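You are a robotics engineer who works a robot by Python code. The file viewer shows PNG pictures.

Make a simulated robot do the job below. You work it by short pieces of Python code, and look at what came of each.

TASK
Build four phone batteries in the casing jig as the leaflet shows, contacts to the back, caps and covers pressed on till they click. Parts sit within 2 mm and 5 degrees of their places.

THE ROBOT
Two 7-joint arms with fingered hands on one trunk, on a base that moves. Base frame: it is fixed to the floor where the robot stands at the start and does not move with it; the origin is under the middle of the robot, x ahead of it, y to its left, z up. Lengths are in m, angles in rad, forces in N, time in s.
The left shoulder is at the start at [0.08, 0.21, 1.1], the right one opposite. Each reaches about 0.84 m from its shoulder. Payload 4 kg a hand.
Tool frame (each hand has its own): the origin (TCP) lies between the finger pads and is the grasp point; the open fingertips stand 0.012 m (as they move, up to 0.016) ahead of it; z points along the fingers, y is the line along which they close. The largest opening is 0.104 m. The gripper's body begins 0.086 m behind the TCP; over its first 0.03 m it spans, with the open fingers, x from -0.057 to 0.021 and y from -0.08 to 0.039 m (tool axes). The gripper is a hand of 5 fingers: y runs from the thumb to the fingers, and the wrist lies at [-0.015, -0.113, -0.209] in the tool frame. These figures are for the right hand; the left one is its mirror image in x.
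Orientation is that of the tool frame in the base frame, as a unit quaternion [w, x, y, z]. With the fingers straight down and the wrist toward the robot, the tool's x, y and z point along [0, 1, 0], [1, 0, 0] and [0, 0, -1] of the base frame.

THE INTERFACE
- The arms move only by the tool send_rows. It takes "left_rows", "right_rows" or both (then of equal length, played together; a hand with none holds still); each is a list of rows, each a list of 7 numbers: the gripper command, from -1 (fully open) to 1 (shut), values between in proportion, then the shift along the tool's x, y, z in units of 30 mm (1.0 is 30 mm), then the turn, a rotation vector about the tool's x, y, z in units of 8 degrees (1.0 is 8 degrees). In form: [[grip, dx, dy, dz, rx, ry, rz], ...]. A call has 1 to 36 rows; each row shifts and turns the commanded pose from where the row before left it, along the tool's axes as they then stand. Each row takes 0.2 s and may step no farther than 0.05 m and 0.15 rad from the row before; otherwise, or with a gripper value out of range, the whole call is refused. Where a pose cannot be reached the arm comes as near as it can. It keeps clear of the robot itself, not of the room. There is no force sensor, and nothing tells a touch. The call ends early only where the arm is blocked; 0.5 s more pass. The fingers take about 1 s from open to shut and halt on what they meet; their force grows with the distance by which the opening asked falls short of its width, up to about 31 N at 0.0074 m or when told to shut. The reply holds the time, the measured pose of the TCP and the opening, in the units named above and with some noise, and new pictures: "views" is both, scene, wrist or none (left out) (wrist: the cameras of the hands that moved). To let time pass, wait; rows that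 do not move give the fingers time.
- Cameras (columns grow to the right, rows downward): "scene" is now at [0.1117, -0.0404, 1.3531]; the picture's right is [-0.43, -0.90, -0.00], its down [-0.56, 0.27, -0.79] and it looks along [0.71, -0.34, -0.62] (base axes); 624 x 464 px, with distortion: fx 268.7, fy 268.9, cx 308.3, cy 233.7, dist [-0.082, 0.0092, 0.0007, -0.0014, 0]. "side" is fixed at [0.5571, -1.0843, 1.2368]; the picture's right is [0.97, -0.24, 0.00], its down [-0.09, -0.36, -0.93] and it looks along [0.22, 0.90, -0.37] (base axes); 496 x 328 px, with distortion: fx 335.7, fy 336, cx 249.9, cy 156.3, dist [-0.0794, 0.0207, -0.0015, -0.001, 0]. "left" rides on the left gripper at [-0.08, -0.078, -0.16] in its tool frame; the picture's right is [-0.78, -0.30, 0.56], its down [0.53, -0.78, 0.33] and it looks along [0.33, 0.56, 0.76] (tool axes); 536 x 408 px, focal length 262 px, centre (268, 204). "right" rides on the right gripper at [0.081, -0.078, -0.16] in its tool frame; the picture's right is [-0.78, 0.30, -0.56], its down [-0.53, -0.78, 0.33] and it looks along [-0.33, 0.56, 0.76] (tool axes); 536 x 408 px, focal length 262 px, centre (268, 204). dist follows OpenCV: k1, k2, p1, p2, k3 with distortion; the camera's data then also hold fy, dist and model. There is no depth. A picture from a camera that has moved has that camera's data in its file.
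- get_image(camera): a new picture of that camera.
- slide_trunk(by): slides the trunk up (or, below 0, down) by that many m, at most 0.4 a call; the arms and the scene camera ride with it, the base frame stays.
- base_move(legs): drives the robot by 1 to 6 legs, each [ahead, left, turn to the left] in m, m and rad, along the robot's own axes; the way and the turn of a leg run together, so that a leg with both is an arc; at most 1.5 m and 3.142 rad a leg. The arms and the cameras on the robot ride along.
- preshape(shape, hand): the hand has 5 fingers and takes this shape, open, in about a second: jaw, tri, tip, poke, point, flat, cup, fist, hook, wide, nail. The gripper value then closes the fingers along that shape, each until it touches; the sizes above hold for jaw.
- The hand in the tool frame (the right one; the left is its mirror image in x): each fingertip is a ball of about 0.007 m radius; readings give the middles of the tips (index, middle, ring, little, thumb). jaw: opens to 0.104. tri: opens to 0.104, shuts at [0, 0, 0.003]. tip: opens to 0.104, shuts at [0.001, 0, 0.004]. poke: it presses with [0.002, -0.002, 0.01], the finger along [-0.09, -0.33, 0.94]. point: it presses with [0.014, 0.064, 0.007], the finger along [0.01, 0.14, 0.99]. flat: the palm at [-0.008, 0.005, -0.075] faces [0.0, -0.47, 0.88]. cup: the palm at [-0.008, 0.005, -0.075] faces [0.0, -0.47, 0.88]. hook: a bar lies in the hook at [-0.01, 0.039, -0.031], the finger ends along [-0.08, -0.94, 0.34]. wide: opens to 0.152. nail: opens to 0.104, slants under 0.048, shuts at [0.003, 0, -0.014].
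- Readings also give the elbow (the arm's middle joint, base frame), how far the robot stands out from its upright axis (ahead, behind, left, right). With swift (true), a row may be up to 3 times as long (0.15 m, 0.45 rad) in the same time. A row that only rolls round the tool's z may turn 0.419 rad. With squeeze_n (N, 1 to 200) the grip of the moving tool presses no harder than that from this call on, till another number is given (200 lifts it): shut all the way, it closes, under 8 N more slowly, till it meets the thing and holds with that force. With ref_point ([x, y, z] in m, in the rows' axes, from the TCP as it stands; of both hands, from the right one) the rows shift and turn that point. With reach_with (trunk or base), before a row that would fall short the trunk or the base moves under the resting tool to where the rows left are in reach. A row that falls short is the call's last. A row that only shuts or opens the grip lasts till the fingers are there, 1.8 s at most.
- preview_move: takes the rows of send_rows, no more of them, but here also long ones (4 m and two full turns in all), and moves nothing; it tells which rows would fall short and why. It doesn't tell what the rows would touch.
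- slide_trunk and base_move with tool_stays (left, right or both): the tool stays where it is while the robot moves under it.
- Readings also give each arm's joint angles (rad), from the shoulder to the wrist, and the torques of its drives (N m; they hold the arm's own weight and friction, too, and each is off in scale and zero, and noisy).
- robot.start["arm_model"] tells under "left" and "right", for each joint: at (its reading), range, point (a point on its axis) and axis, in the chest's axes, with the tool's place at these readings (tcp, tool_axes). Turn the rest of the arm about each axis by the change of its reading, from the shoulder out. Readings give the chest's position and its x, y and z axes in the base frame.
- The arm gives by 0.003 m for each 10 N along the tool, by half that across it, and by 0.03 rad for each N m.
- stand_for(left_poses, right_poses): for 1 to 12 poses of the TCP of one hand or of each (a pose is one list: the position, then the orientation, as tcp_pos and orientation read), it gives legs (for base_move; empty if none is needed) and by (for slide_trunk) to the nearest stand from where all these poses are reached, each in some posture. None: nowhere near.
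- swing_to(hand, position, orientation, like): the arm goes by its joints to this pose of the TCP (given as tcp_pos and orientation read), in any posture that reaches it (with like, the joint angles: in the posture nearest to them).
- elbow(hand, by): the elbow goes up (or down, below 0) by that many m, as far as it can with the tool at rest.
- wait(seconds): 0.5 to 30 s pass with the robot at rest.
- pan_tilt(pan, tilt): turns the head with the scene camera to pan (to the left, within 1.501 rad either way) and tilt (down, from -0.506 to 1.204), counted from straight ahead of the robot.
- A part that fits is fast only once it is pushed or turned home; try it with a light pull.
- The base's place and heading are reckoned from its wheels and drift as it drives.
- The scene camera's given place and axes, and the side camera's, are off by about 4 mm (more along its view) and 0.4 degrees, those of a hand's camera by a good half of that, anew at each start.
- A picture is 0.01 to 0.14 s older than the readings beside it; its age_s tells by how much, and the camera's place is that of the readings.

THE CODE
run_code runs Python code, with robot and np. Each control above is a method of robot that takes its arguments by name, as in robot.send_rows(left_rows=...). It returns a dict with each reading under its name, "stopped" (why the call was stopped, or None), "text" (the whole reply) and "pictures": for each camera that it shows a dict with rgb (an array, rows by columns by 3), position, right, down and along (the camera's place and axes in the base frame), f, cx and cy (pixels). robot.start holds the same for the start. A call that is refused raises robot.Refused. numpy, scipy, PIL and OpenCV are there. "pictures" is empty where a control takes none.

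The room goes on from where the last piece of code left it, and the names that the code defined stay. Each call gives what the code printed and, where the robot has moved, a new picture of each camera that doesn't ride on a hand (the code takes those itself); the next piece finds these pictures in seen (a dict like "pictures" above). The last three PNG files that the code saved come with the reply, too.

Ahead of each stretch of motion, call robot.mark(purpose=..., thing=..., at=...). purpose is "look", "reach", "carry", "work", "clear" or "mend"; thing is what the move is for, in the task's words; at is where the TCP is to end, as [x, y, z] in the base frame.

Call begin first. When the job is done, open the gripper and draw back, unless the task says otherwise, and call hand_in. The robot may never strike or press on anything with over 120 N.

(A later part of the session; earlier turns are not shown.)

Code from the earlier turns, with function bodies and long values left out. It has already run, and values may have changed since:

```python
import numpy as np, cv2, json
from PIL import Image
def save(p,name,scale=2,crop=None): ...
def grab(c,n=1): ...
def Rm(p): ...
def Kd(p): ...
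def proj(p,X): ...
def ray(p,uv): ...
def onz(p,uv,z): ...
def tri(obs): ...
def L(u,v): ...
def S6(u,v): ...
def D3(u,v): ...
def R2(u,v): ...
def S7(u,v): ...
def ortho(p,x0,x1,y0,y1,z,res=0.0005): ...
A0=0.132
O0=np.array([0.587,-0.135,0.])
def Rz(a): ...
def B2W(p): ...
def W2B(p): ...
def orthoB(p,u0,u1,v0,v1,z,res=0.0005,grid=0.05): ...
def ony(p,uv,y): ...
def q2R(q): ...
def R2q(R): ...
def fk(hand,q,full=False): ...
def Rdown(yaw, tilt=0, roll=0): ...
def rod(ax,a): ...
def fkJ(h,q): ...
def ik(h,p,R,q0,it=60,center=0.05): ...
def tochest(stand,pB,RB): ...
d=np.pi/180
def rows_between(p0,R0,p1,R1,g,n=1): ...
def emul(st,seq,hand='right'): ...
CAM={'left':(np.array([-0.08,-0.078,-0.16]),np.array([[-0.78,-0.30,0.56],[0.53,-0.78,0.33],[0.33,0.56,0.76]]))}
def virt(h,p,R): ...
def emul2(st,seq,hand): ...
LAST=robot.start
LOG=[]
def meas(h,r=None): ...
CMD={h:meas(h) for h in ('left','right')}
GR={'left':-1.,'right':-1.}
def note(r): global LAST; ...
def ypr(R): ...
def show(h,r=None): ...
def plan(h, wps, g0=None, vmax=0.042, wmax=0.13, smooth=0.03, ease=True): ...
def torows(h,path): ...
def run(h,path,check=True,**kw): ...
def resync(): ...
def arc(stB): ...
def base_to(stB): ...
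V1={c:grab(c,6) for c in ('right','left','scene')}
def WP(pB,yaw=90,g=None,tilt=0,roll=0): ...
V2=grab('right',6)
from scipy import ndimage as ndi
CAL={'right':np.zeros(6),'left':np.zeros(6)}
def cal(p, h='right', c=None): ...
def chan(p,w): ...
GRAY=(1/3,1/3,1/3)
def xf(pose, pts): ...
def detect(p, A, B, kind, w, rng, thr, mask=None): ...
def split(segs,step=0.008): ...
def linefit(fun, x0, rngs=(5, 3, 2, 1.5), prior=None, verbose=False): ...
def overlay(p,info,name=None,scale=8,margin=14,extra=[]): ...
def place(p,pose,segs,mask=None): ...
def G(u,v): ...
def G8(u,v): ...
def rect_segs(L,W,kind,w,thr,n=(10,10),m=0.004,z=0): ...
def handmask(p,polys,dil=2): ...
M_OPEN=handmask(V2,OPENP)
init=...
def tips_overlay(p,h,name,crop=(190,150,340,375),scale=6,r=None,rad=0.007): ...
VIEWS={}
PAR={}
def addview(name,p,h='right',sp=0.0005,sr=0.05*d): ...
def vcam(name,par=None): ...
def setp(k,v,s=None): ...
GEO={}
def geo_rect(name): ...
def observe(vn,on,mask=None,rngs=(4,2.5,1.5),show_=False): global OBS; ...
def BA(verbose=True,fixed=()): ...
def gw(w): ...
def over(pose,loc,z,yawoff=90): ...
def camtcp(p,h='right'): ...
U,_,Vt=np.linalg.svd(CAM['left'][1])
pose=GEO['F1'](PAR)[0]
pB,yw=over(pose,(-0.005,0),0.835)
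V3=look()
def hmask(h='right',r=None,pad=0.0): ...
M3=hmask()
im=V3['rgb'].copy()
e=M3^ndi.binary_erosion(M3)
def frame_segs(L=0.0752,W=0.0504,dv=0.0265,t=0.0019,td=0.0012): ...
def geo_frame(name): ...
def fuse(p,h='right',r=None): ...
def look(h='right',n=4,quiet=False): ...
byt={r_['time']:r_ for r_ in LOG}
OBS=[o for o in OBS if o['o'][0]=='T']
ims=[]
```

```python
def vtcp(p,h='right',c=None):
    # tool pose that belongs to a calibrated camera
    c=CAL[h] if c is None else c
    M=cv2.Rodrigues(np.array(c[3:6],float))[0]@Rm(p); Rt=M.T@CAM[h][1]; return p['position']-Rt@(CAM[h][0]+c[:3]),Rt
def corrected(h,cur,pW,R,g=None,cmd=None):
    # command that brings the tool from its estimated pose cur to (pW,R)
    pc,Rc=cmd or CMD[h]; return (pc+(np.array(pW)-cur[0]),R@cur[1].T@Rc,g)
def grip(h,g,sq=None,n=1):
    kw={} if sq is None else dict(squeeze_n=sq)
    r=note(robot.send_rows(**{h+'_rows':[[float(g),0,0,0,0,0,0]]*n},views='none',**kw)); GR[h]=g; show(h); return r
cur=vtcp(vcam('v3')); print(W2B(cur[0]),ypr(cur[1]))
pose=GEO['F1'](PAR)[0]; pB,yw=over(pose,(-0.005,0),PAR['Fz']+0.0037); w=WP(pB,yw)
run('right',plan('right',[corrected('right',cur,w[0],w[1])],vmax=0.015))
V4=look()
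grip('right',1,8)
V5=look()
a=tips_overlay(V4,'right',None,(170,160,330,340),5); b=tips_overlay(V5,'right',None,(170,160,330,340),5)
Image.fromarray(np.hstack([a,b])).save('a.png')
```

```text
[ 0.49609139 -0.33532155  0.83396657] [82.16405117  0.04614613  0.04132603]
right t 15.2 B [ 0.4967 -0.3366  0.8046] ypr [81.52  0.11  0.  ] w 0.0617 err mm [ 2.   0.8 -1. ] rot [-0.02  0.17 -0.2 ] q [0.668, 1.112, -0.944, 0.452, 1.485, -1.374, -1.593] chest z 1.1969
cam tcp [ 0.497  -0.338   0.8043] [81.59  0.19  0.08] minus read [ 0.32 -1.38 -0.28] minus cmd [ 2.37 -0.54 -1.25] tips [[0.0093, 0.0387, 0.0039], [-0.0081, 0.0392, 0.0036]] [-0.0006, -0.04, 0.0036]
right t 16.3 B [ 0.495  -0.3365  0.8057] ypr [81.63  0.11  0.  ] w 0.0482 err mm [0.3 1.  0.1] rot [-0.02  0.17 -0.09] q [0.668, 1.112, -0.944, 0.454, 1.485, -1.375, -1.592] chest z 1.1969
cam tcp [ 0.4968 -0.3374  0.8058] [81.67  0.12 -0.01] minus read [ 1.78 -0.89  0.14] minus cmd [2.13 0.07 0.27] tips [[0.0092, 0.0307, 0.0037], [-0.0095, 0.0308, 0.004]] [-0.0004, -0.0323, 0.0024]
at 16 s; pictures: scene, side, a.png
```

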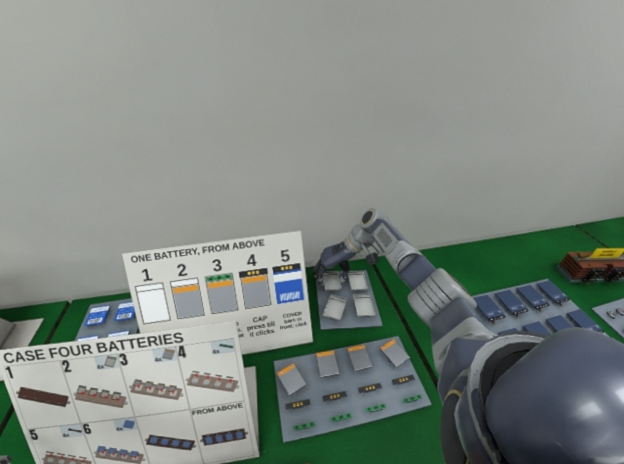

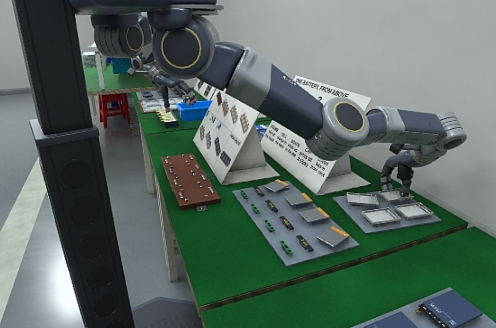

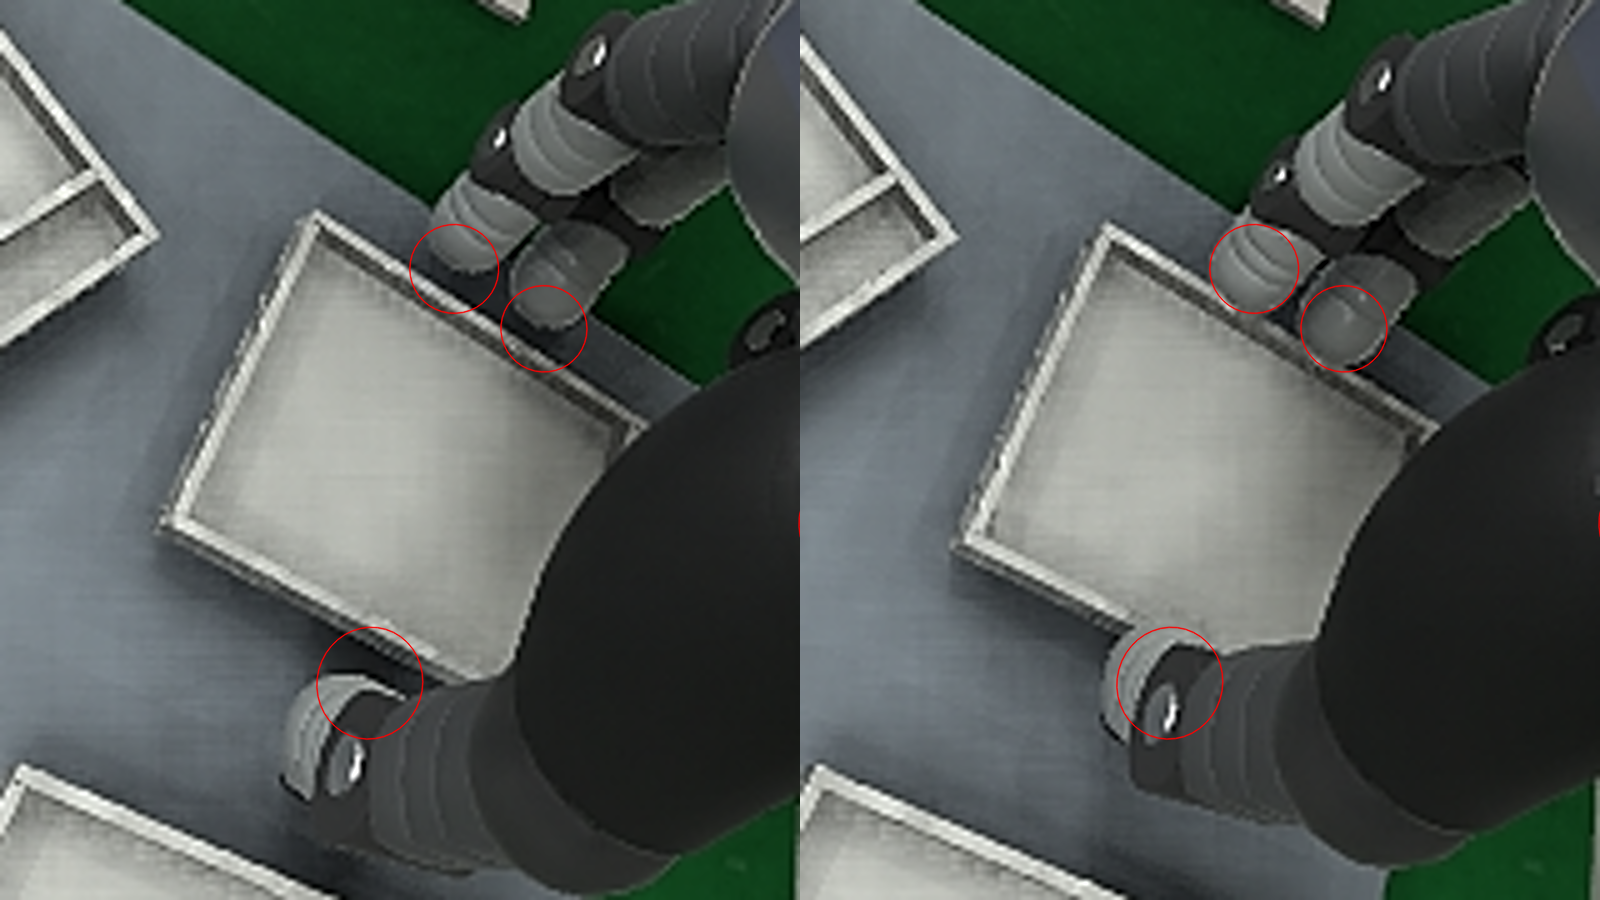

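```python
addview('v4',V4)
for on in ('F1','F2','F3','TF'): observe('v4',on,V4['mask'],rngs=(3,1.5,1.2,1.0))
SD=BA(False); print(PAR['Fz'],PAR['FL'],PAR['FW'],CAL['right'],[round(PAR['v4',i]*1e3,2) for i in range(3)])
def FS(): return frame_segs(PAR['FL'],PAR['FW'],PAR['Fd'],PAR['Ft'])
def inhand(p,segs,x0,prior=(.003,.003,.002,.05,.03,.03),rngs=(4,2.5,1.5,1.0),h='right'):
    # pose of a held part in "hand axes": the bench axes of a level hand at yaw 90 (right) with the TCP at the origin
    yaw=90 if h=='right' else -90
    c=cal(virt(h,O0,Rdown(A0+yaw*d)),h); c['rgb']=p['rgb']
    x,info=linefit(lambda x:place(c,x,segs,p['mask']),x0,rngs=rngs,prior=np.array(prior))
    sc=np.array([1e3,1e3,1e3,1/d,1/d,1/d])[:len(x)]
    print('in hand',(x*sc).round(2),'sd',(info['sd']*sc).round(2),info['n'],info['rms']); return x,info,c
x4,i4,c=inhand(V4,FS(),[0.004,0,-0.004,0,0,0])
x5,i5,c=inhand(V5,FS(),[0.004,-0.002,-0.004,0,0,0])
robot.mark(purpose='carry',thing='frame 1 to the left nest',at=B2W([-0.01,0.125,0.812]).tolist())
p,R=CMD['right']; run('right',plan('right',[(p+[0,0,0.025],R)],vmax=0.0125))
V6=look(); x6,i6,c=inhand(V6,FS(),x5); overlay(c,i6,'a.png')
```

```text
v4 F1 28 57 0.079 [ 1.13 -0.29 -0.29 -0.09]
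v4 F2 30 57 0.091 [ 1.1  -0.24 -0.34 -0.02]
v4 F3 57 57 0.136 [ 1.12 -0.17 -0.38 -0.04]
v4 TF 10 40 0.01 [ 1.13 -0.19 -0.37 -0.01]
0.8005517200611576 0.07495565334402095 0.05004747352059186 [-0.00218206  0.00131982  0.00081311 -0.00224349  0.00338213  0.00307673] [np.float64(-0.68), np.float64(0.04), np.float64(0.17)]
in hand [ 4.82  0.45 -4.22  0.29  0.25 -0.16] sd [0.21 0.4  0.89 0.18 0.6  0.35] 28 0.077
in hand [ 4.86 -1.35 -4.48  1.33 -0.26  0.26] sd [0.23 0.43 0.96 0.22 0.67 0.85] 16 0.078
right t 17.6 B [ 0.4971 -0.3378  0.8316] ypr [81.63  0.11  0.12] w 0.0378 err mm [ 2.4 -0.3  1. ] rot [-0.13  0.18 -0.09] q [0.7, 1.127, -0.939, 0.536, 1.471, -1.415, -1.525] chest z 1.1969
cam tcp [ 0.4956 -0.3379  0.8301] [81.67  0.11  0.09] minus read [-1.42 -0.14 -1.48] minus cmd [ 0.98 -0.46 -0.45] tips [[0.0094, 0.0259, 0.0041], [-0.0092, 0.0267, 0.004]] [0.0, -0.0276, 0.0025]
in hand [ 5.1  -0.07 -5.95  0.39 -0.06 -1.84] sd [0.56 0.99 2.07 0.45 1.53 2.98] 14 0.176
at 18 s; pictures: scene, side, a.png
```

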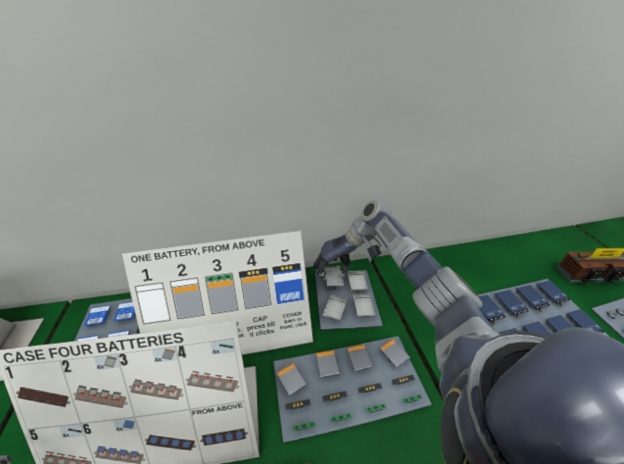

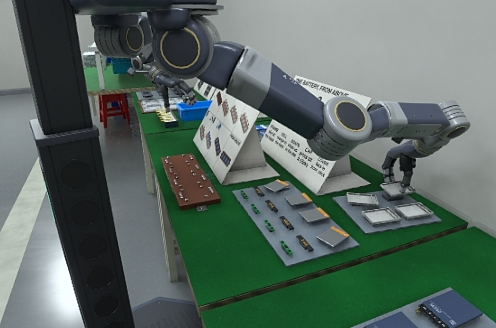

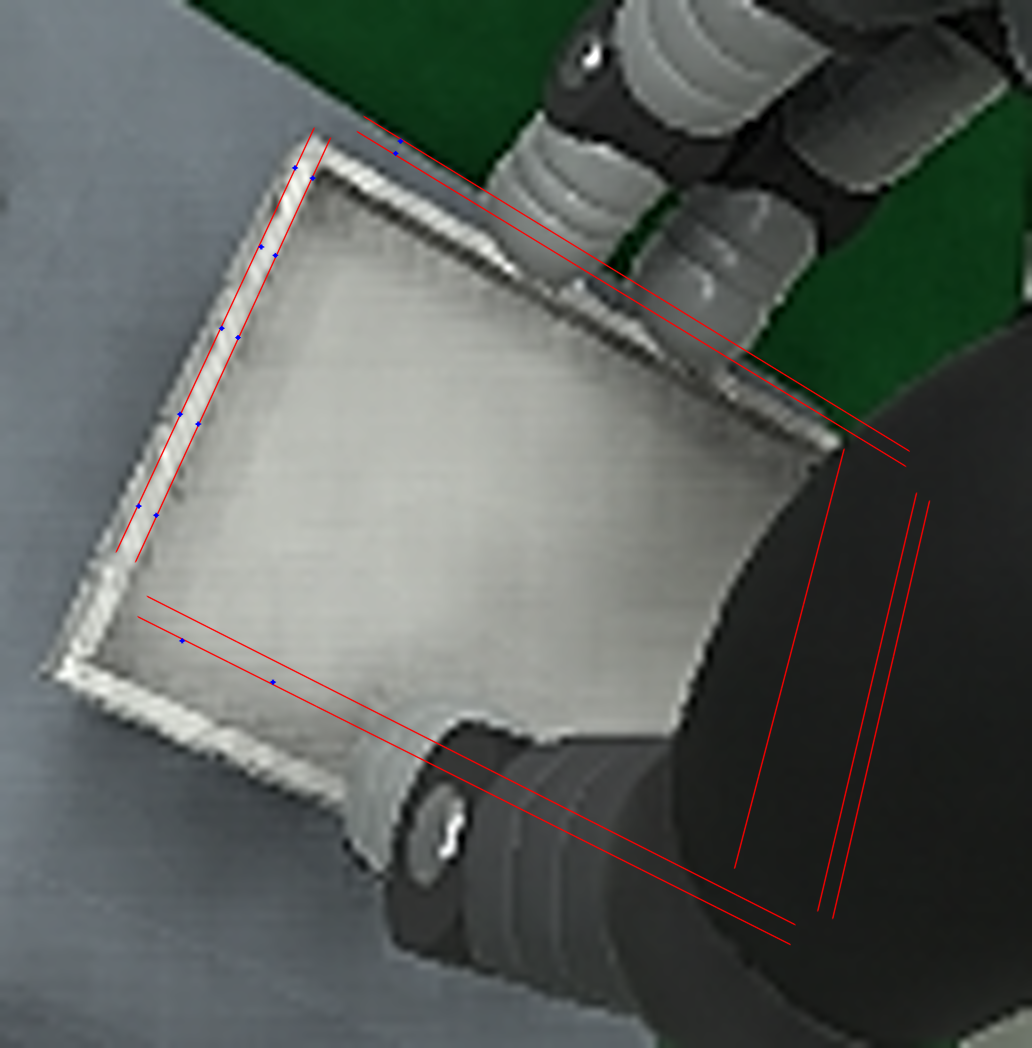

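```python
def C8(u,v,x0,y0,s=8): return [x0+(u+.5)/s-.5,y0+(v+.5)/s-.5]
V6=look(n=6)
c=cal(virt('right',O0,Rdown(A0+90*d))); c['rgb']=V6['rgb']
for rx in (-25,-15,15):
    for dv in (-0.004,0):
        best=inhand(V6,FS(),[0.005,dv-0.001,-0.003,0.01,rx*d,0],prior=(.003,.005,.005,.05,.3,.1),rngs=(6,4,2.5,1.5,1))
save(V6,'a.png',8,(190,185,330,330))
sd=grab('side',8); save(sd,'b.png',14,(360,150,440,230))
```

```text
cam tcp [ 0.4956 -0.3379  0.8301] [81.67  0.11  0.09] minus read [-1.42 -0.14 -1.48] minus cmd [ 0.98 -0.46 -0.45] tips [[0.0094, 0.0259, 0.0041], [-0.0092, 0.0267, 0.004]] [0.0, -0.0276, 0.0025]
in hand [ 5.63 -7.05 -5.89 -0.25 -2.76 -5.28] sd [1.12 1.69 4.38 0.65 2.88 1.01] 16 0.171
in hand [ 4.46 -6.41 -5.62  1.6   4.18  1.57] sd [0.73 1.36 3.43 0.85 2.83 4.06] 16 0.16
in hand [  6.26   0.18  -6.29  -0.85  -6.95 -12.13] sd [0.81 1.23 2.99 0.33 1.73 1.65] 14 0.109
in hand [ 6.22 -1.01 -9.79 -2.03 -9.01 -1.88] sd [0.89 1.54 3.14 0.7  1.9  3.6 ] 13 0.099
in hand [ 1.91 -7.02 -1.23  3.3   8.14  7.45] sd [0.6  0.95 2.57 0.86 2.22 4.1 ] 16 0.143
in hand [ 4.06 -2.81 -4.71  2.83  8.34  2.31] sd [0.33 0.7  1.89 0.55 1.61 2.58] 14 0.086
at 18 s; pictures: a.png, b.png
```

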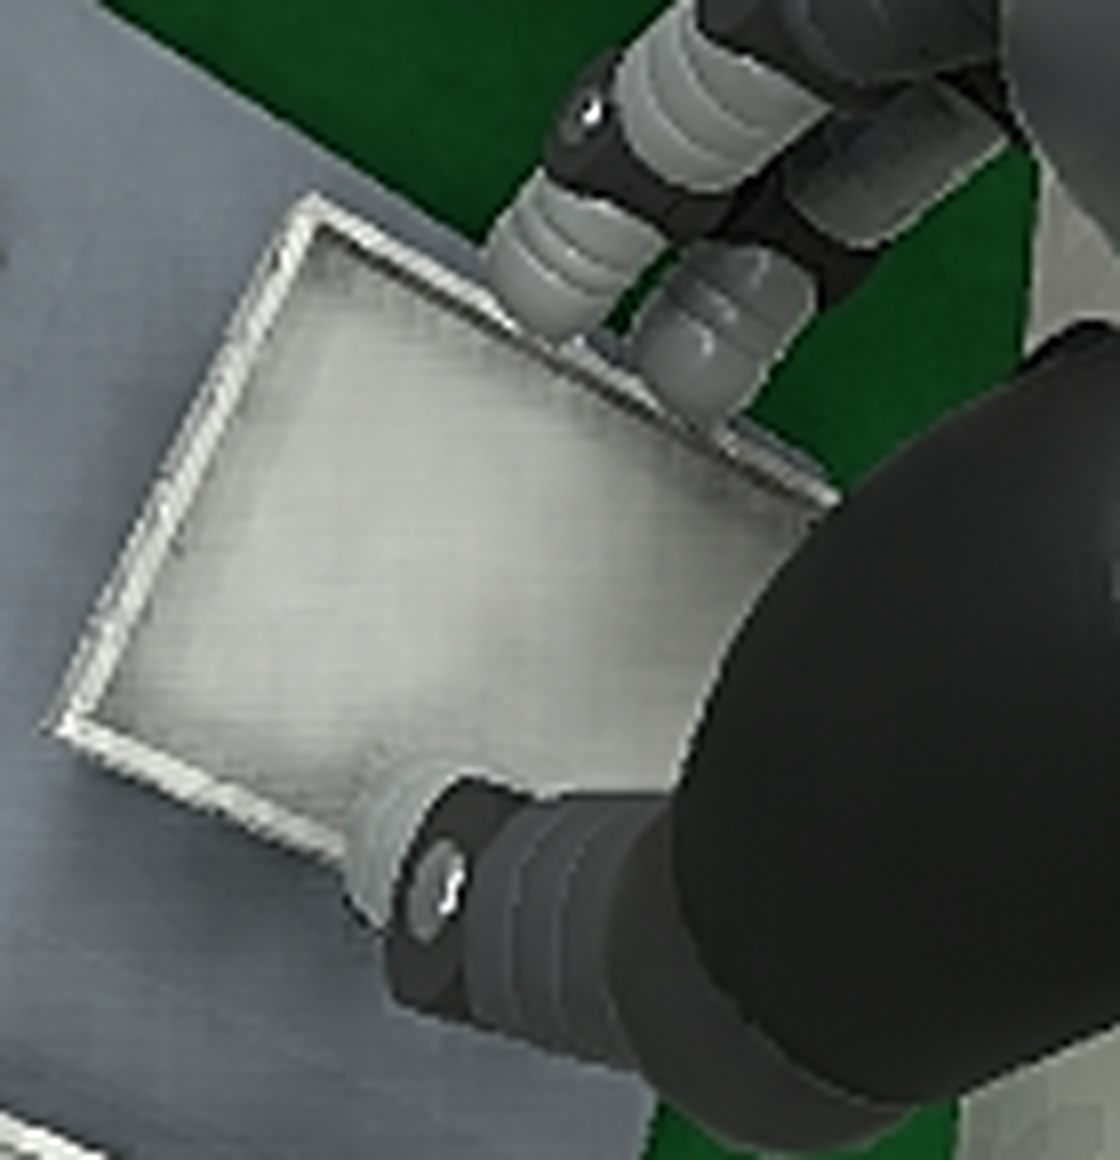

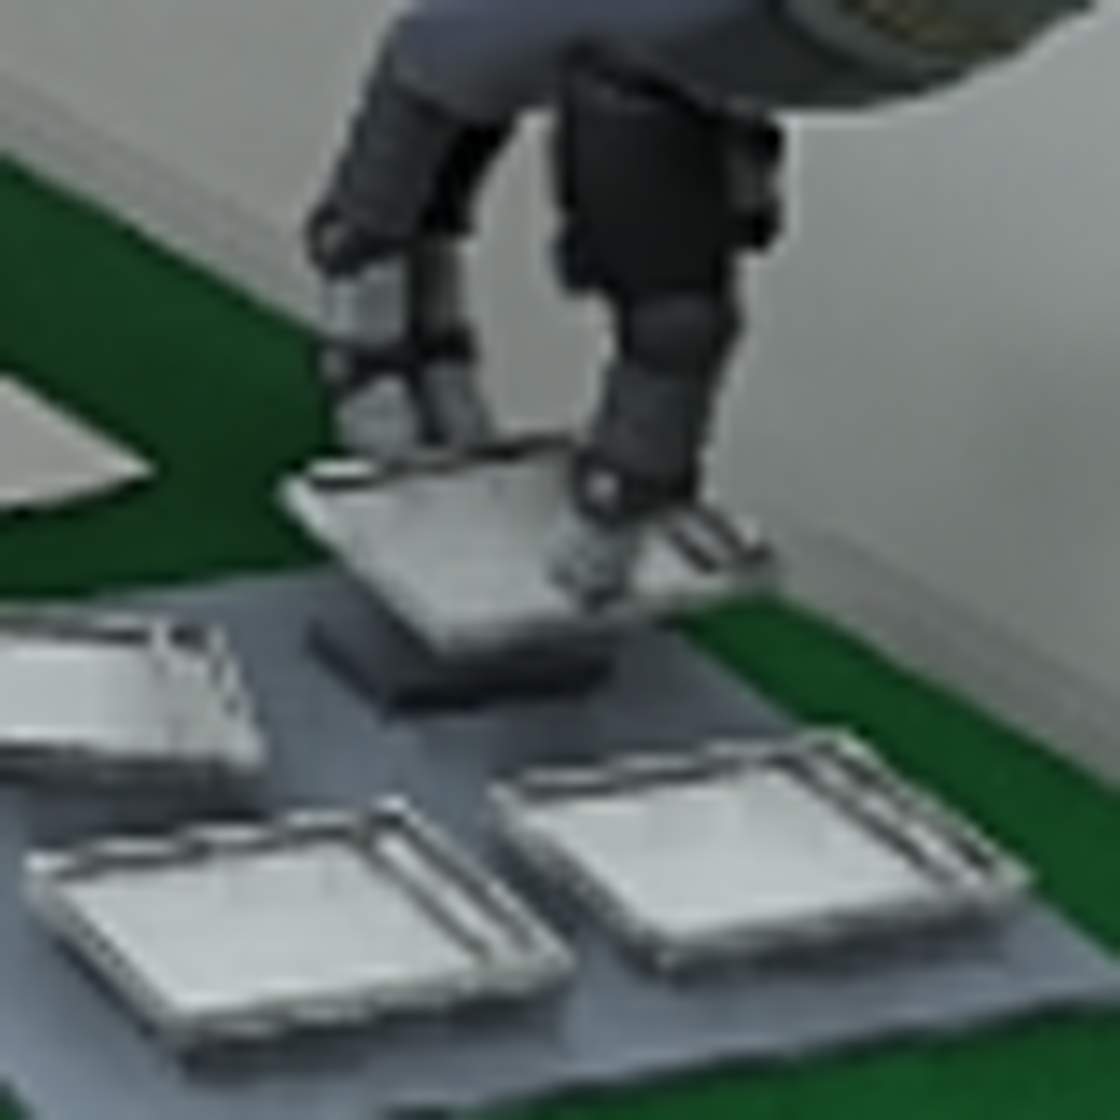

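```python
def frame_segs2(n1=18,n2=10):
    L,W,dv,t=PAR['FL'],PAR['FW'],PAR['Fd'],PAR['Ft']; l,w=L/2,W/2; m=0.002; S=[]
    for sgn,k in ((1,'+'),(-1,'-')):
        lo,wo=l+sgn*t/2,w+sgn*t/2
        S+=[([-l+m,-wo,0],[l-m,-wo,0],k,GRAY,7,n1),([lo,-w+m,0],[lo,w-m,0],k,GRAY,7,n2),([l-m,wo,0],[-l+m,wo,0],k,GRAY,7,n1),([-lo,w-m,0],[-lo,-w+m,0],k,GRAY,7,n2)]
    S+=[([dv,-w+m,0],[dv,w-m,0],'r',GRAY,8,n2)]
    return split(S)
V6['mask']=hmask(pad=-0.0015)
x6,i6,c=inhand(V6,frame_segs2(),[0.005,-0.0065,-0.0057,0.02,3*d,0],prior=(.003,.005,.005,.05,.3,.05),rngs=(2.5,1.5,1,1)); overlay(c,i6,'a.png')
V5['mask']=hmask(r=LOG[-2],pad=-0.0015)
x5,i5,c=inhand(V5,frame_segs2(),x5,prior=(.003,.005,.005,.05,.3,.05),rngs=(2.5,1.5,1,1))
V4['mask']=hmask(r=LOG[-3],pad=-0.0015)
x4,i4,c=inhand(V4,frame_segs2(),x4,prior=(.003,.005,.005,.05,.3,.05),rngs=(2.5,1.5,1,1))
```

```text
in hand [ 5.19 -5.34 -6.48  2.32  7.32 -1.06] sd [0.38 0.82 2.08 0.62 1.98 1.38] 41 0.142
in hand [ 4.98 -1.18 -4.58  1.39  0.07 -0.26] sd [0.32 0.62 1.43 0.28 0.95 0.51] 46 0.066
in hand [ 5.05  0.87 -5.12  0.42  0.87 -0.02] sd [0.22 0.42 0.96 0.18 0.66 0.34] 66 0.077
at 18 s; pictures: a.png
```

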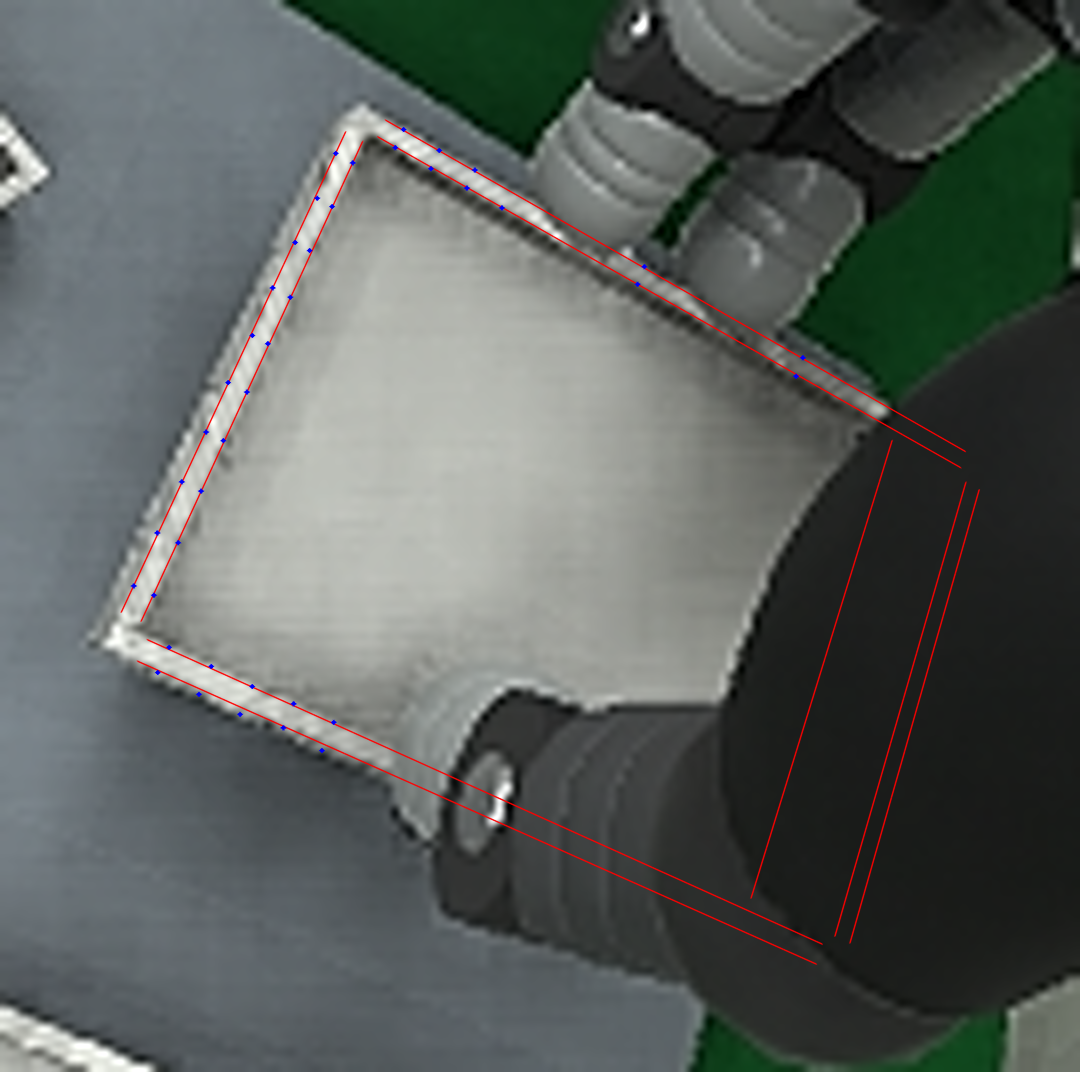

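```python
robot.mark(purpose='mend',thing='frame 1: set back and grip deeper',at=B2W([0.496,-0.335,0.802]).tolist())
pose=GEO['F1'](PAR)[0]; cur=vtcp(cal(V6)); pB,yw=over(pose,(-0.005,0.0053),PAR['Fz']+0.0072); w=WP(pB,yw-1)
run('right',plan('right',[corrected('right',cur,w[0],w[1])],vmax=0.01))
V7=look()
grip('right',gw(0.074))
V8=look()
x8,i8,c=inhand(V8,FS(),[0.005,-0.0053,-0.007,0.02,0,0]); overlay(c,i8,'a.png')
```

```text
right t 18.7 B [ 0.4978 -0.3311  0.8083] ypr [81.18 -0.46  0.11] w 0.0376 err mm [2.7 0.  0.8] rot [-0.29 -0.26  0.21] q [0.674, 1.101, -0.93, 0.496, 1.461, -1.367, -1.559] chest z 1.197
cam tcp [ 0.4973 -0.3322  0.8091] [81.03 -0.39  0.09] minus read [-0.48 -1.12  0.83] minus cmd [ 2.24 -1.11  1.67] tips [[0.0094, 0.0259, 0.0041], [-0.0092, 0.0267, 0.004]] [0.0, -0.0276, 0.0025]
right t 20.2 B [ 0.4975 -0.3305  0.8076] ypr [81.18 -0.34  0.11] w 0.0758 err mm [2.5 0.6 0.1] rot [-0.28 -0.14  0.21] q [0.672, 1.098, -0.93, 0.494, 1.461, -1.365, -1.56] chest z 1.1969
cam tcp [ 0.4979 -0.331   0.8082] [81.09 -0.41 -0.01] minus read [ 0.37 -0.55  0.59] minus cmd [2.87 0.09 0.73] tips [[0.0088, 0.0446, 0.0034], [-0.0093, 0.0438, 0.004]] [-0.0001, -0.0446, 0.0027]
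in hand [  6.28  -4.01 -11.79   4.28  -2.7   -1.43] sd [0.49 0.85 2.21 0.41 1.35 0.81] 23 0.093
at 20 s; pictures: scene, side, a.png
```

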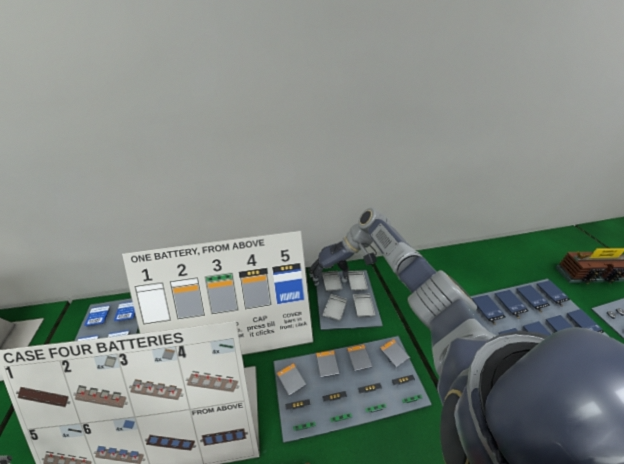

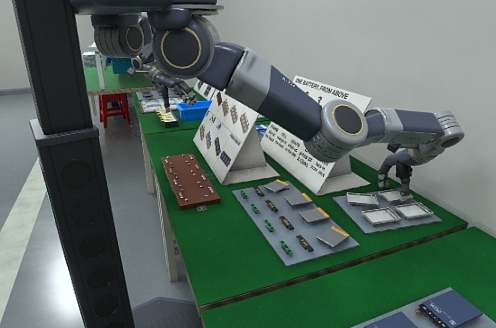

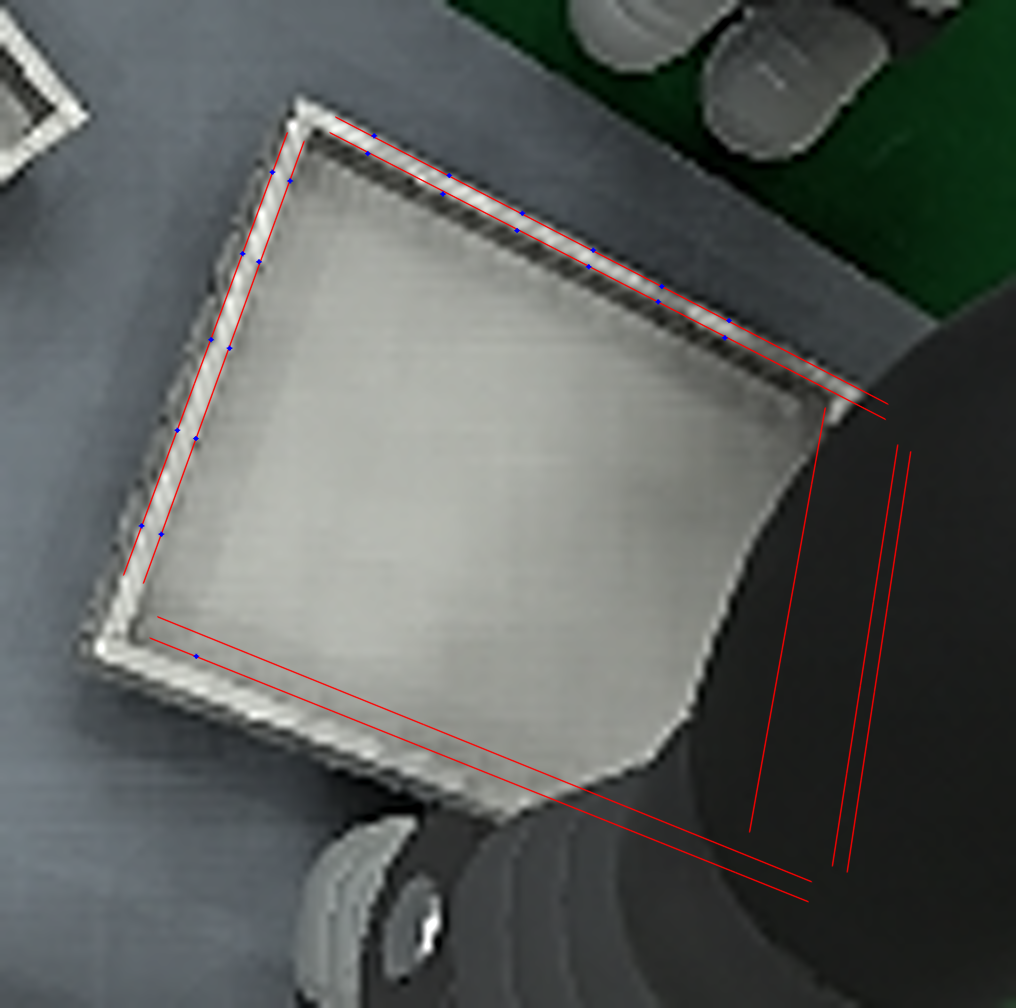

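```python
def coarse(c,segs,x0,mask,du=0.006,da=6*d,su=0.0006,sa=1.0*d,clip=25):
    x0=np.array(x0,float); rgb=c['rgb'].astype(np.float32); GI={}
    for s in segs:
        if s[3] not in GI:
            im=rgb@np.array(s[3],np.float32); GI[s[3]]=[ndi.gaussian_filter(im,0.7,order=o) for o in ((0,1),(1,0),(0,2),(2,0),(1,1))]
    A=np.array([s[0] for s in segs]); B=np.array([s[1] for s in segs]); best=(-1e9,None)
    offs=np.arange(-du,du+1e-9,su); UV=np.stack(np.meshgrid(offs,offs),-1).reshape(-1,2); DW=np.c_[UV,np.zeros(len(UV))]@Rz(A0).T
    H,W=rgb.shape[:2]
    for a in np.arange(-da,da+1e-9,sa):
        x=x0.copy(); x[3]+=a; Aw=xf(x,A); Bw=xf(x,B); t=proj(c,Bw)-proj(c,Aw); t/=np.linalg.norm(t,axis=1,keepdims=True); n=np.c_[t[:,1],-t[:,0]]
        sc=np.zeros(len(UV))
        for fr in (0.25,0.75):
            Mw=Aw+(Bw-Aw)*fr; uv=proj(c,(Mw[None]+DW[:,None]).reshape(-1,3)).reshape(len(UV),len(segs),2).astype(np.float32)
            ok=(uv[...,0]>1)&(uv[...,1]>1)&(uv[...,0]<W-2)&(uv[...,1]<H-2)
            if mask is not None: ok&=~mask[np.clip(uv[...,1].round().astype(int),0,H-1),np.clip(uv[...,0].round().astype(int),0,W-1)]
            for w,g in GI.items():
                js=[j for j,s in enumerate(segs) if s[3]==w]; v=[cv2.remap(gi,np.ascontiguousarray(uv[:,js,0]),np.ascontiguousarray(uv[:,js,1]),cv2.INTER_LINEAR) for gi in g]
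                nx,ny=n[js,0],n[js,1]; g1=v[0]*nx+v[1]*ny; g2=v[2]*nx*nx+v[3]*ny*ny+2*v[4]*nx*ny
                k=np.array([segs[j][2] for j in js]); r=np.where(k=='+',g1,np.where(k=='-',-g1,np.where(k=='e',np.abs(g1),np.where(k=='r',-g2,g2))))
                sc+=(np.clip(r,-clip*0.3,clip)*ok[:,js]).sum(1)
        i=sc.argmax()
        if sc[i]>best[0]: y=x.copy(); y[:2]+=UV[i]; best=(sc[i],y)
    return best[1]
def fit(c,segs,x0,mask,prior=(.003,.003,.0005,.05),du=0.006,da=6*d,rngs=(1.5,1.2,1.0),name='fit'):
    x1=coarse(c,segs,x0,mask,du,da) if du else np.array(x0,float)
    x,info=linefit(lambda x:place(c,x,segs,mask),x1,rngs=rngs,prior=np.array(prior))
    sc=np.array([1e3,1e3,1e3,1/d,1/d,1/d])[:len(x)]
    print(name,(x*sc).round(2),'sd',(info['sd']*sc).round(2),info['n'],'/',info['N'],info['rms']); return x,info
def hcam(p,h='right'):
    c=cal(virt(h,O0,Rdown(A0+(90 if h=='right' else -90)*d)),h); c['rgb']=p['rgb']; return c
addview('v8',V8)
for on in ('F2','F3','TF'): observe('v8',on,V8['mask'],rngs=(3,1.5,1.2,1.0))
SD=BA(False); print(PAR['Fz'],PAR['FL'],PAR['FW'],CAL['right'],[round(PAR['v8',i]*1e3,2) for i in range(3)])
c=vcam('v8'); pose,info=fit(c,FS(),GEO['F1'](PAR)[0],V8['mask'],prior=(.003,.003,.0001,.05)); overlay(c,info,'a.png')
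print(GEO['F1'](PAR)[0])
```

```text
v8 F2 27 57 0.087 [ 0.74  0.3   0.78 -0.03]
v8 F3 57 57 0.117 [ 0.85  0.36  0.49 -0.04]
v8 TF 14 40 0.046 [0.97 0.43 0.5  0.06]
0.8008996217071989 0.07491415379277547 0.05002240067567449 [-0.00199638  0.00126832  0.00069344 -0.00253431  0.00363471  0.00368903] [np.float64(-0.51), np.float64(-0.28), np.float64(-0.36)]
fit [ 500.45 -339.21  800.93   -3.71] sd [0.03 0.04 0.06 0.07] 27 / 57 0.067
[np.float64(0.5009264448302343), np.float64(-0.3374664633529815), np.float64(0.8008996217071989), np.float64(-0.142113604786377)]
at 20 s; pictures: a.png
```

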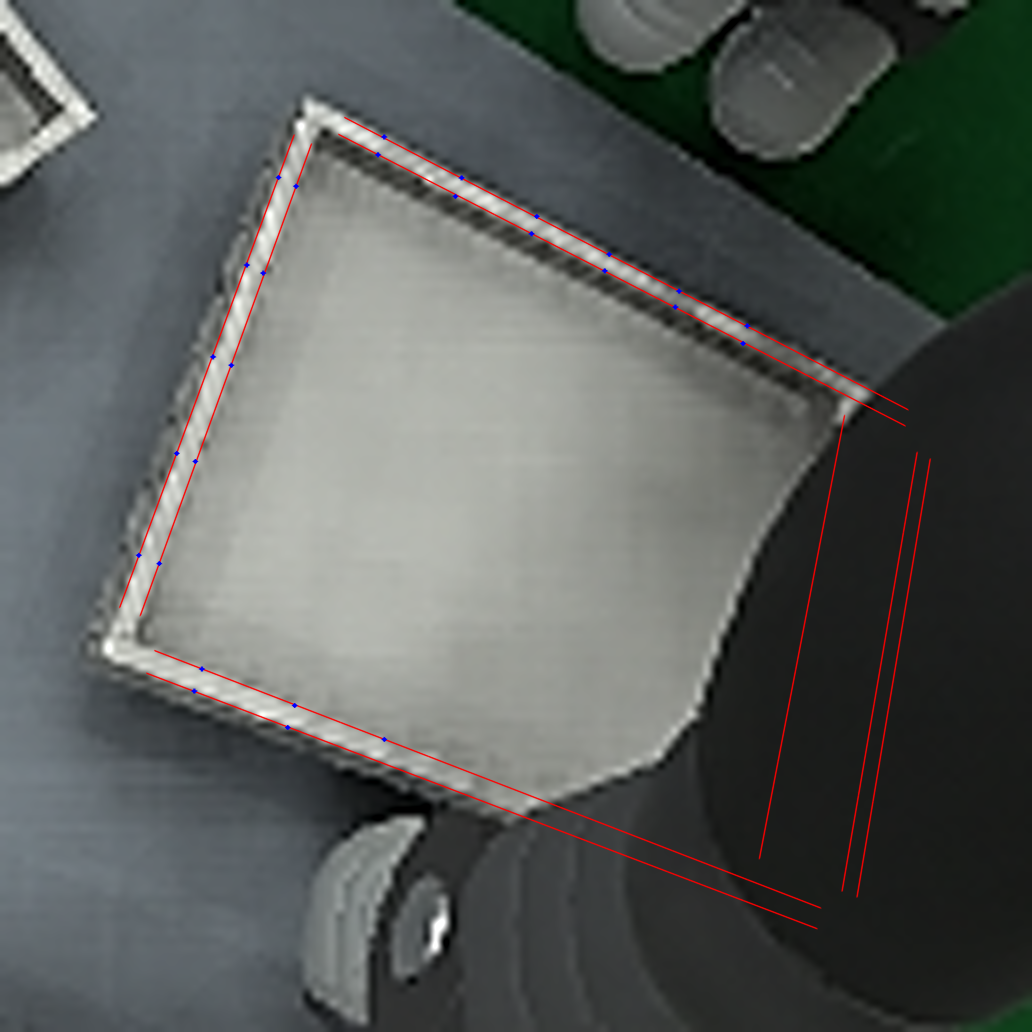

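```python
cur=vtcp(vcam('v8')); pB,yw=over(pose,(-0.005,0.001),PAR['Fz']+0.0005); w=WP(pB,yw)
run('right',plan('right',[corrected('right',cur,w[0],w[1],gw(0.061))],vmax=0.006))
V9=look(); V9['mask']=hmask(pad=-0.001)
x9,i9=fit(hcam(V9),frame_segs2(),[0.005,-0.001,-0.0005,0],V9['mask'],prior=(.003,.003,.002,.05),du=0.003,da=3*d)
grip('right',1,5)
V10=look(); V10['mask']=hmask(pad=-0.0015)
x10,i10=fit(hcam(V10),frame_segs2(),np.r_[x9,0,0],V10['mask'],prior=(.003,.003,.001,.05,.02,.02),du=0.003,da=3*d)
overlay(V10,i10,'a.png')
```

```text
right t 21.3 B [ 0.4955 -0.339   0.8018] ypr [86.11  0.22 -0.24] w 0.0611 err mm [ 2.  -1.   0.4] rot [ 0.04  0.02 -0.  ] q [0.614, 1.145, -0.911, 0.333, 1.485, -1.417, -1.716] chest z 1.1969
cam tcp [ 0.4947 -0.3394  0.8008] [86.16  0.19 -0.12] minus read [-0.84 -0.44 -1.  ] minus cmd [ 1.19 -1.39 -0.59] tips [[0.009, 0.0364, 0.0043], [-0.0089, 0.0357, 0.0035]] [-0.0002, -0.0376, 0.0027]
fit [ 4.98 -0.73 -0.72  0.24] sd [0.04 0.06 0.11 0.05] 54 / 122 0.101
right t 22.4 B [ 0.4957 -0.339   0.8016] ypr [85.99  0.23 -0.12] w 0.0479 err mm [ 2.2 -1.   0.2] rot [-0.07  0.03 -0.12] q [0.614, 1.145, -0.913, 0.333, 1.485, -1.417, -1.714] chest z 1.1969
cam tcp [ 0.4948 -0.3393  0.8006] [86.1   0.2  -0.07] minus read [-0.88 -0.36 -1.  ] minus cmd [ 1.34 -1.33 -0.78] tips [[0.0089, 0.0299, 0.0043], [-0.0088, 0.0308, 0.0034]] [0.001, -0.0333, 0.0033]
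fit [ 4.92 -1.9  -0.77  0.23  0.06 -0.6 ] sd [0.14 0.25 0.57 0.13 0.39 0.26] 39 / 122 0.107
at 22 s; pictures: scene, side, a.png
```

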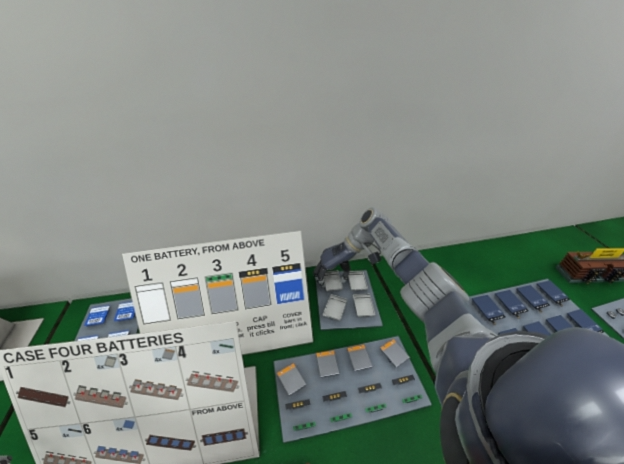

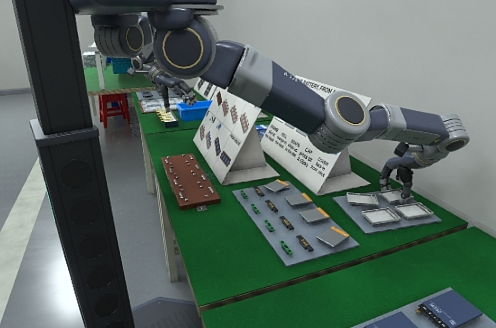

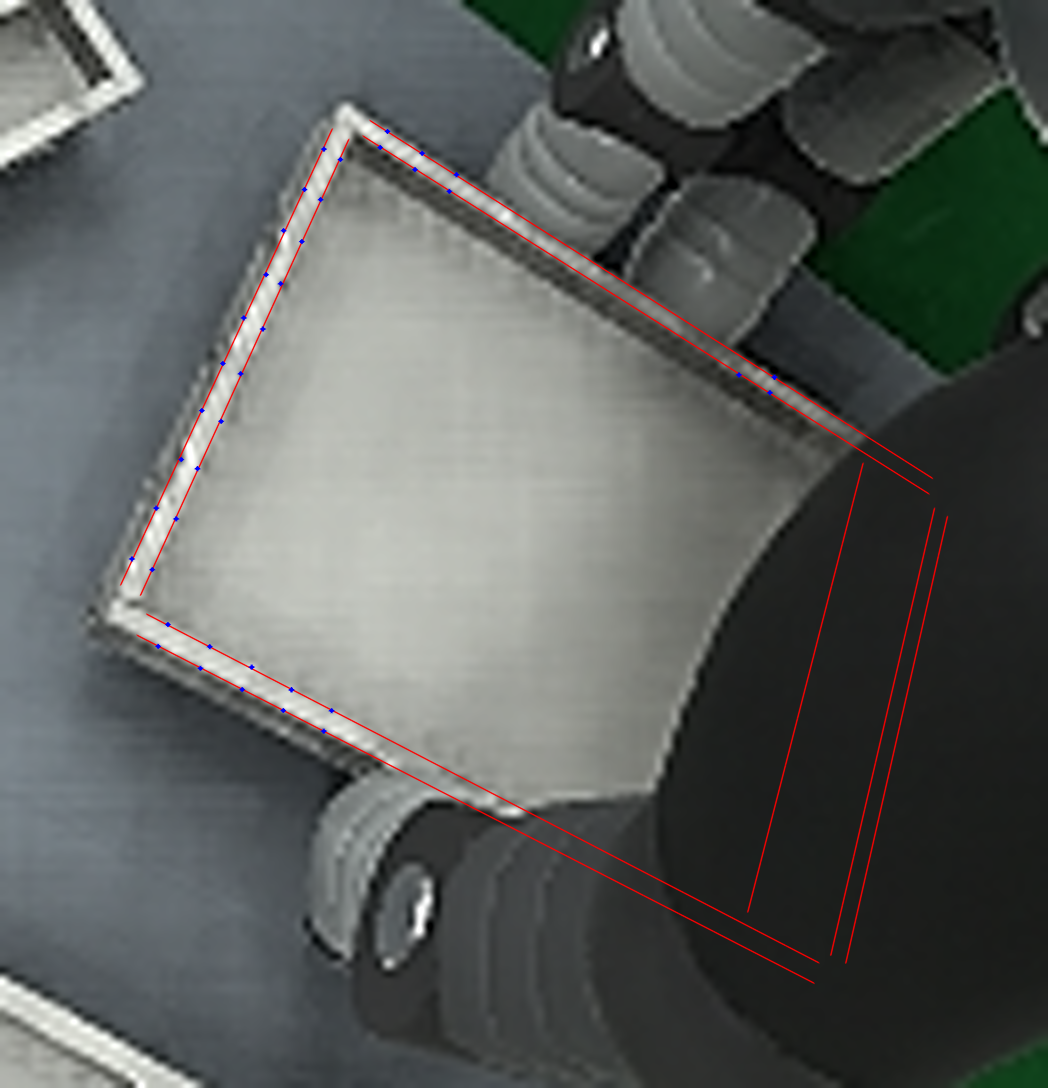

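```python
robot.mark(purpose='carry',thing='frame 1 to the left nest',at=B2W([-0.01,0.125,0.812]).tolist())
p,R=CMD['right']; run('right',plan('right',[(p+[0,0,0.03],R)],vmax=0.015))
V11=look(); V11['mask']=hmask(pad=-0.0015)
x11,i11=fit(hcam(V11),frame_segs2(),x10,V11['mask'],prior=(.003,.003,.001,.05,.02,.02),du=0.003,da=3*d)
overlay(V11,i11,'a.png')
```

```text
right t 23.7 B [ 0.4972 -0.339   0.831 ] ypr [85.99  0.23 -0.12] w 0.0472 err mm [ 3.7 -1.  -0.4] rot [-0.07  0.03 -0.12] q [0.656, 1.157, -0.908, 0.443, 1.468, -1.463, -1.63] chest z 1.1969
cam tcp [ 0.4946 -0.3376  0.8308] [86.01  0.19 -0.16] minus read [-2.6   1.43 -0.24] minus cmd [ 1.14  0.46 -0.63] tips [[0.0095, 0.0293, 0.0044], [-0.0088, 0.0293, 0.0041]] [0.0004, -0.0344, 0.0029]
fit [ 5.01 -2.49 -0.56  0.34  0.1  -0.38] sd [0.13 0.23 0.53 0.12 0.37 0.28] 40 / 122 0.099
at 24 s; pictures: scene, side, a.png
```

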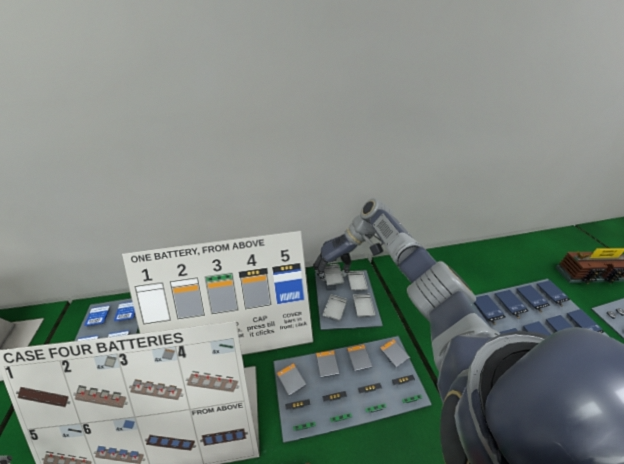

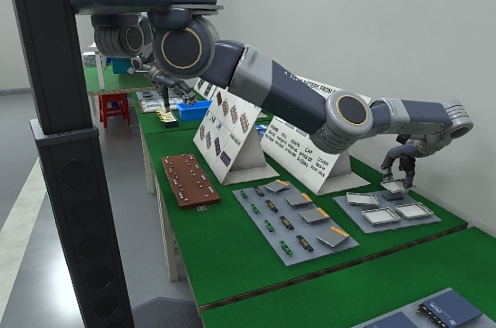

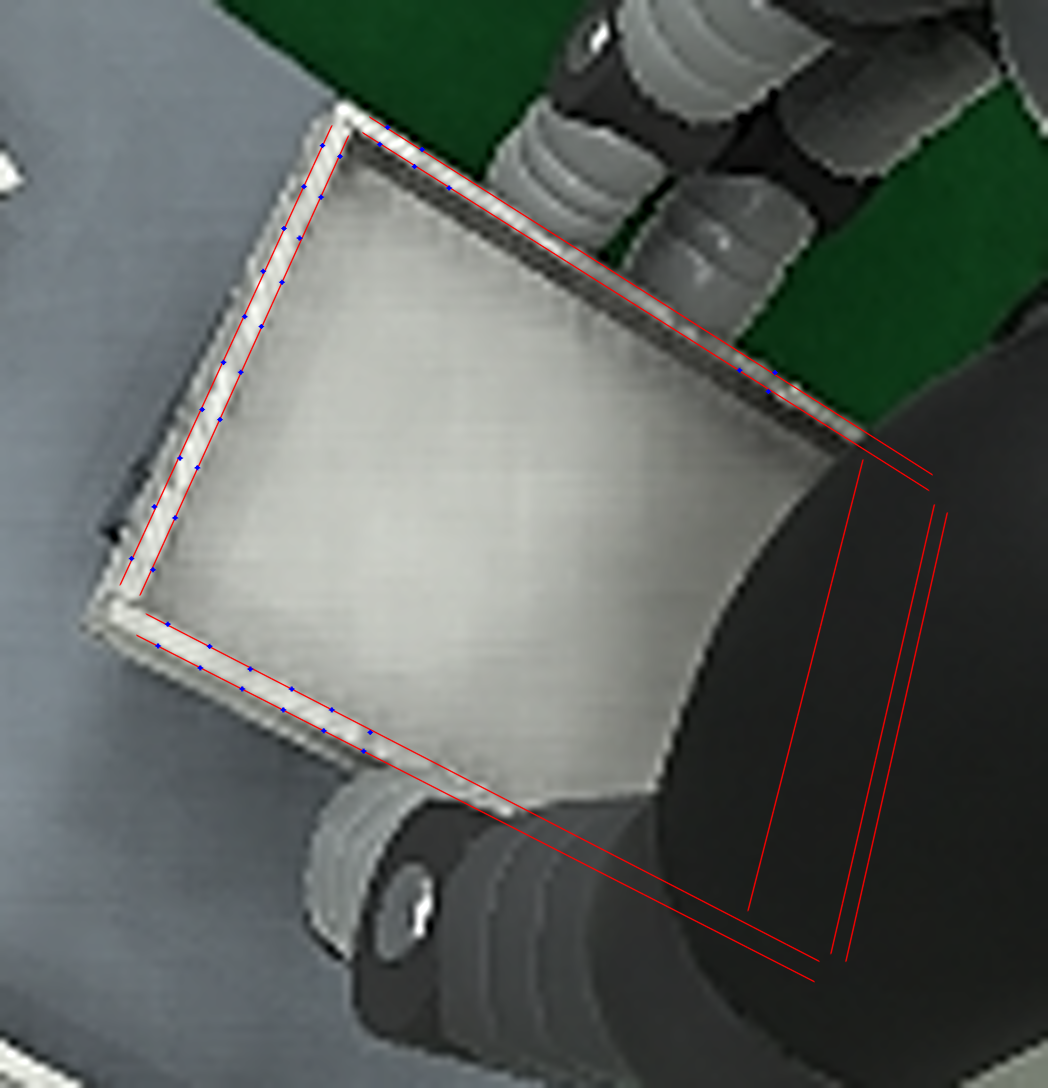

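```python
run('right',plan('right',[WP([0.32,-0.335,0.85],88),WP([0.09,-0.20,0.855],90),WP([-0.008,-0.06,0.85],90)]))
J1=look(); save(J1,'a.png',2.5)
J1['mask']=hmask(pad=-0.0015)
x12,i12=fit(hcam(J1),frame_segs2(),x11,J1['mask'],prior=(.003,.003,.001,.05,.02,.02),du=0.003,da=3*d)
save(J1,'b.png',7,(40,170,260,380))
```

```text
right t 28.1 B [-0.0077 -0.0608  0.8503] ypr [89.89 -0.23  0.01] w 0.047 err mm [ 0.3 -0.8  0.3] rot [-0.02 -0.23 -0.11] q [1.03, 0.459, -2.297, 2.274, 0.272, -1.297, 0.134] chest z 1.1988
cam tcp [-0.0069 -0.0623  0.8493] [90.03 -0.13  0.17] minus read [ 0.82 -1.5  -0.96] minus cmd [ 1.14 -2.32 -0.66] tips [[0.0095, 0.0293, 0.0044], [-0.0088, 0.0293, 0.0041]] [0.0004, -0.0344, 0.0029]
fit [ 5.19 -2.84 -0.9   0.21 -0.52  0.3 ] sd [0.13 0.25 0.56 0.12 0.37 0.26] 38 / 122 0.097
at 28 s; pictures: scene, side, a.png, b.png
```

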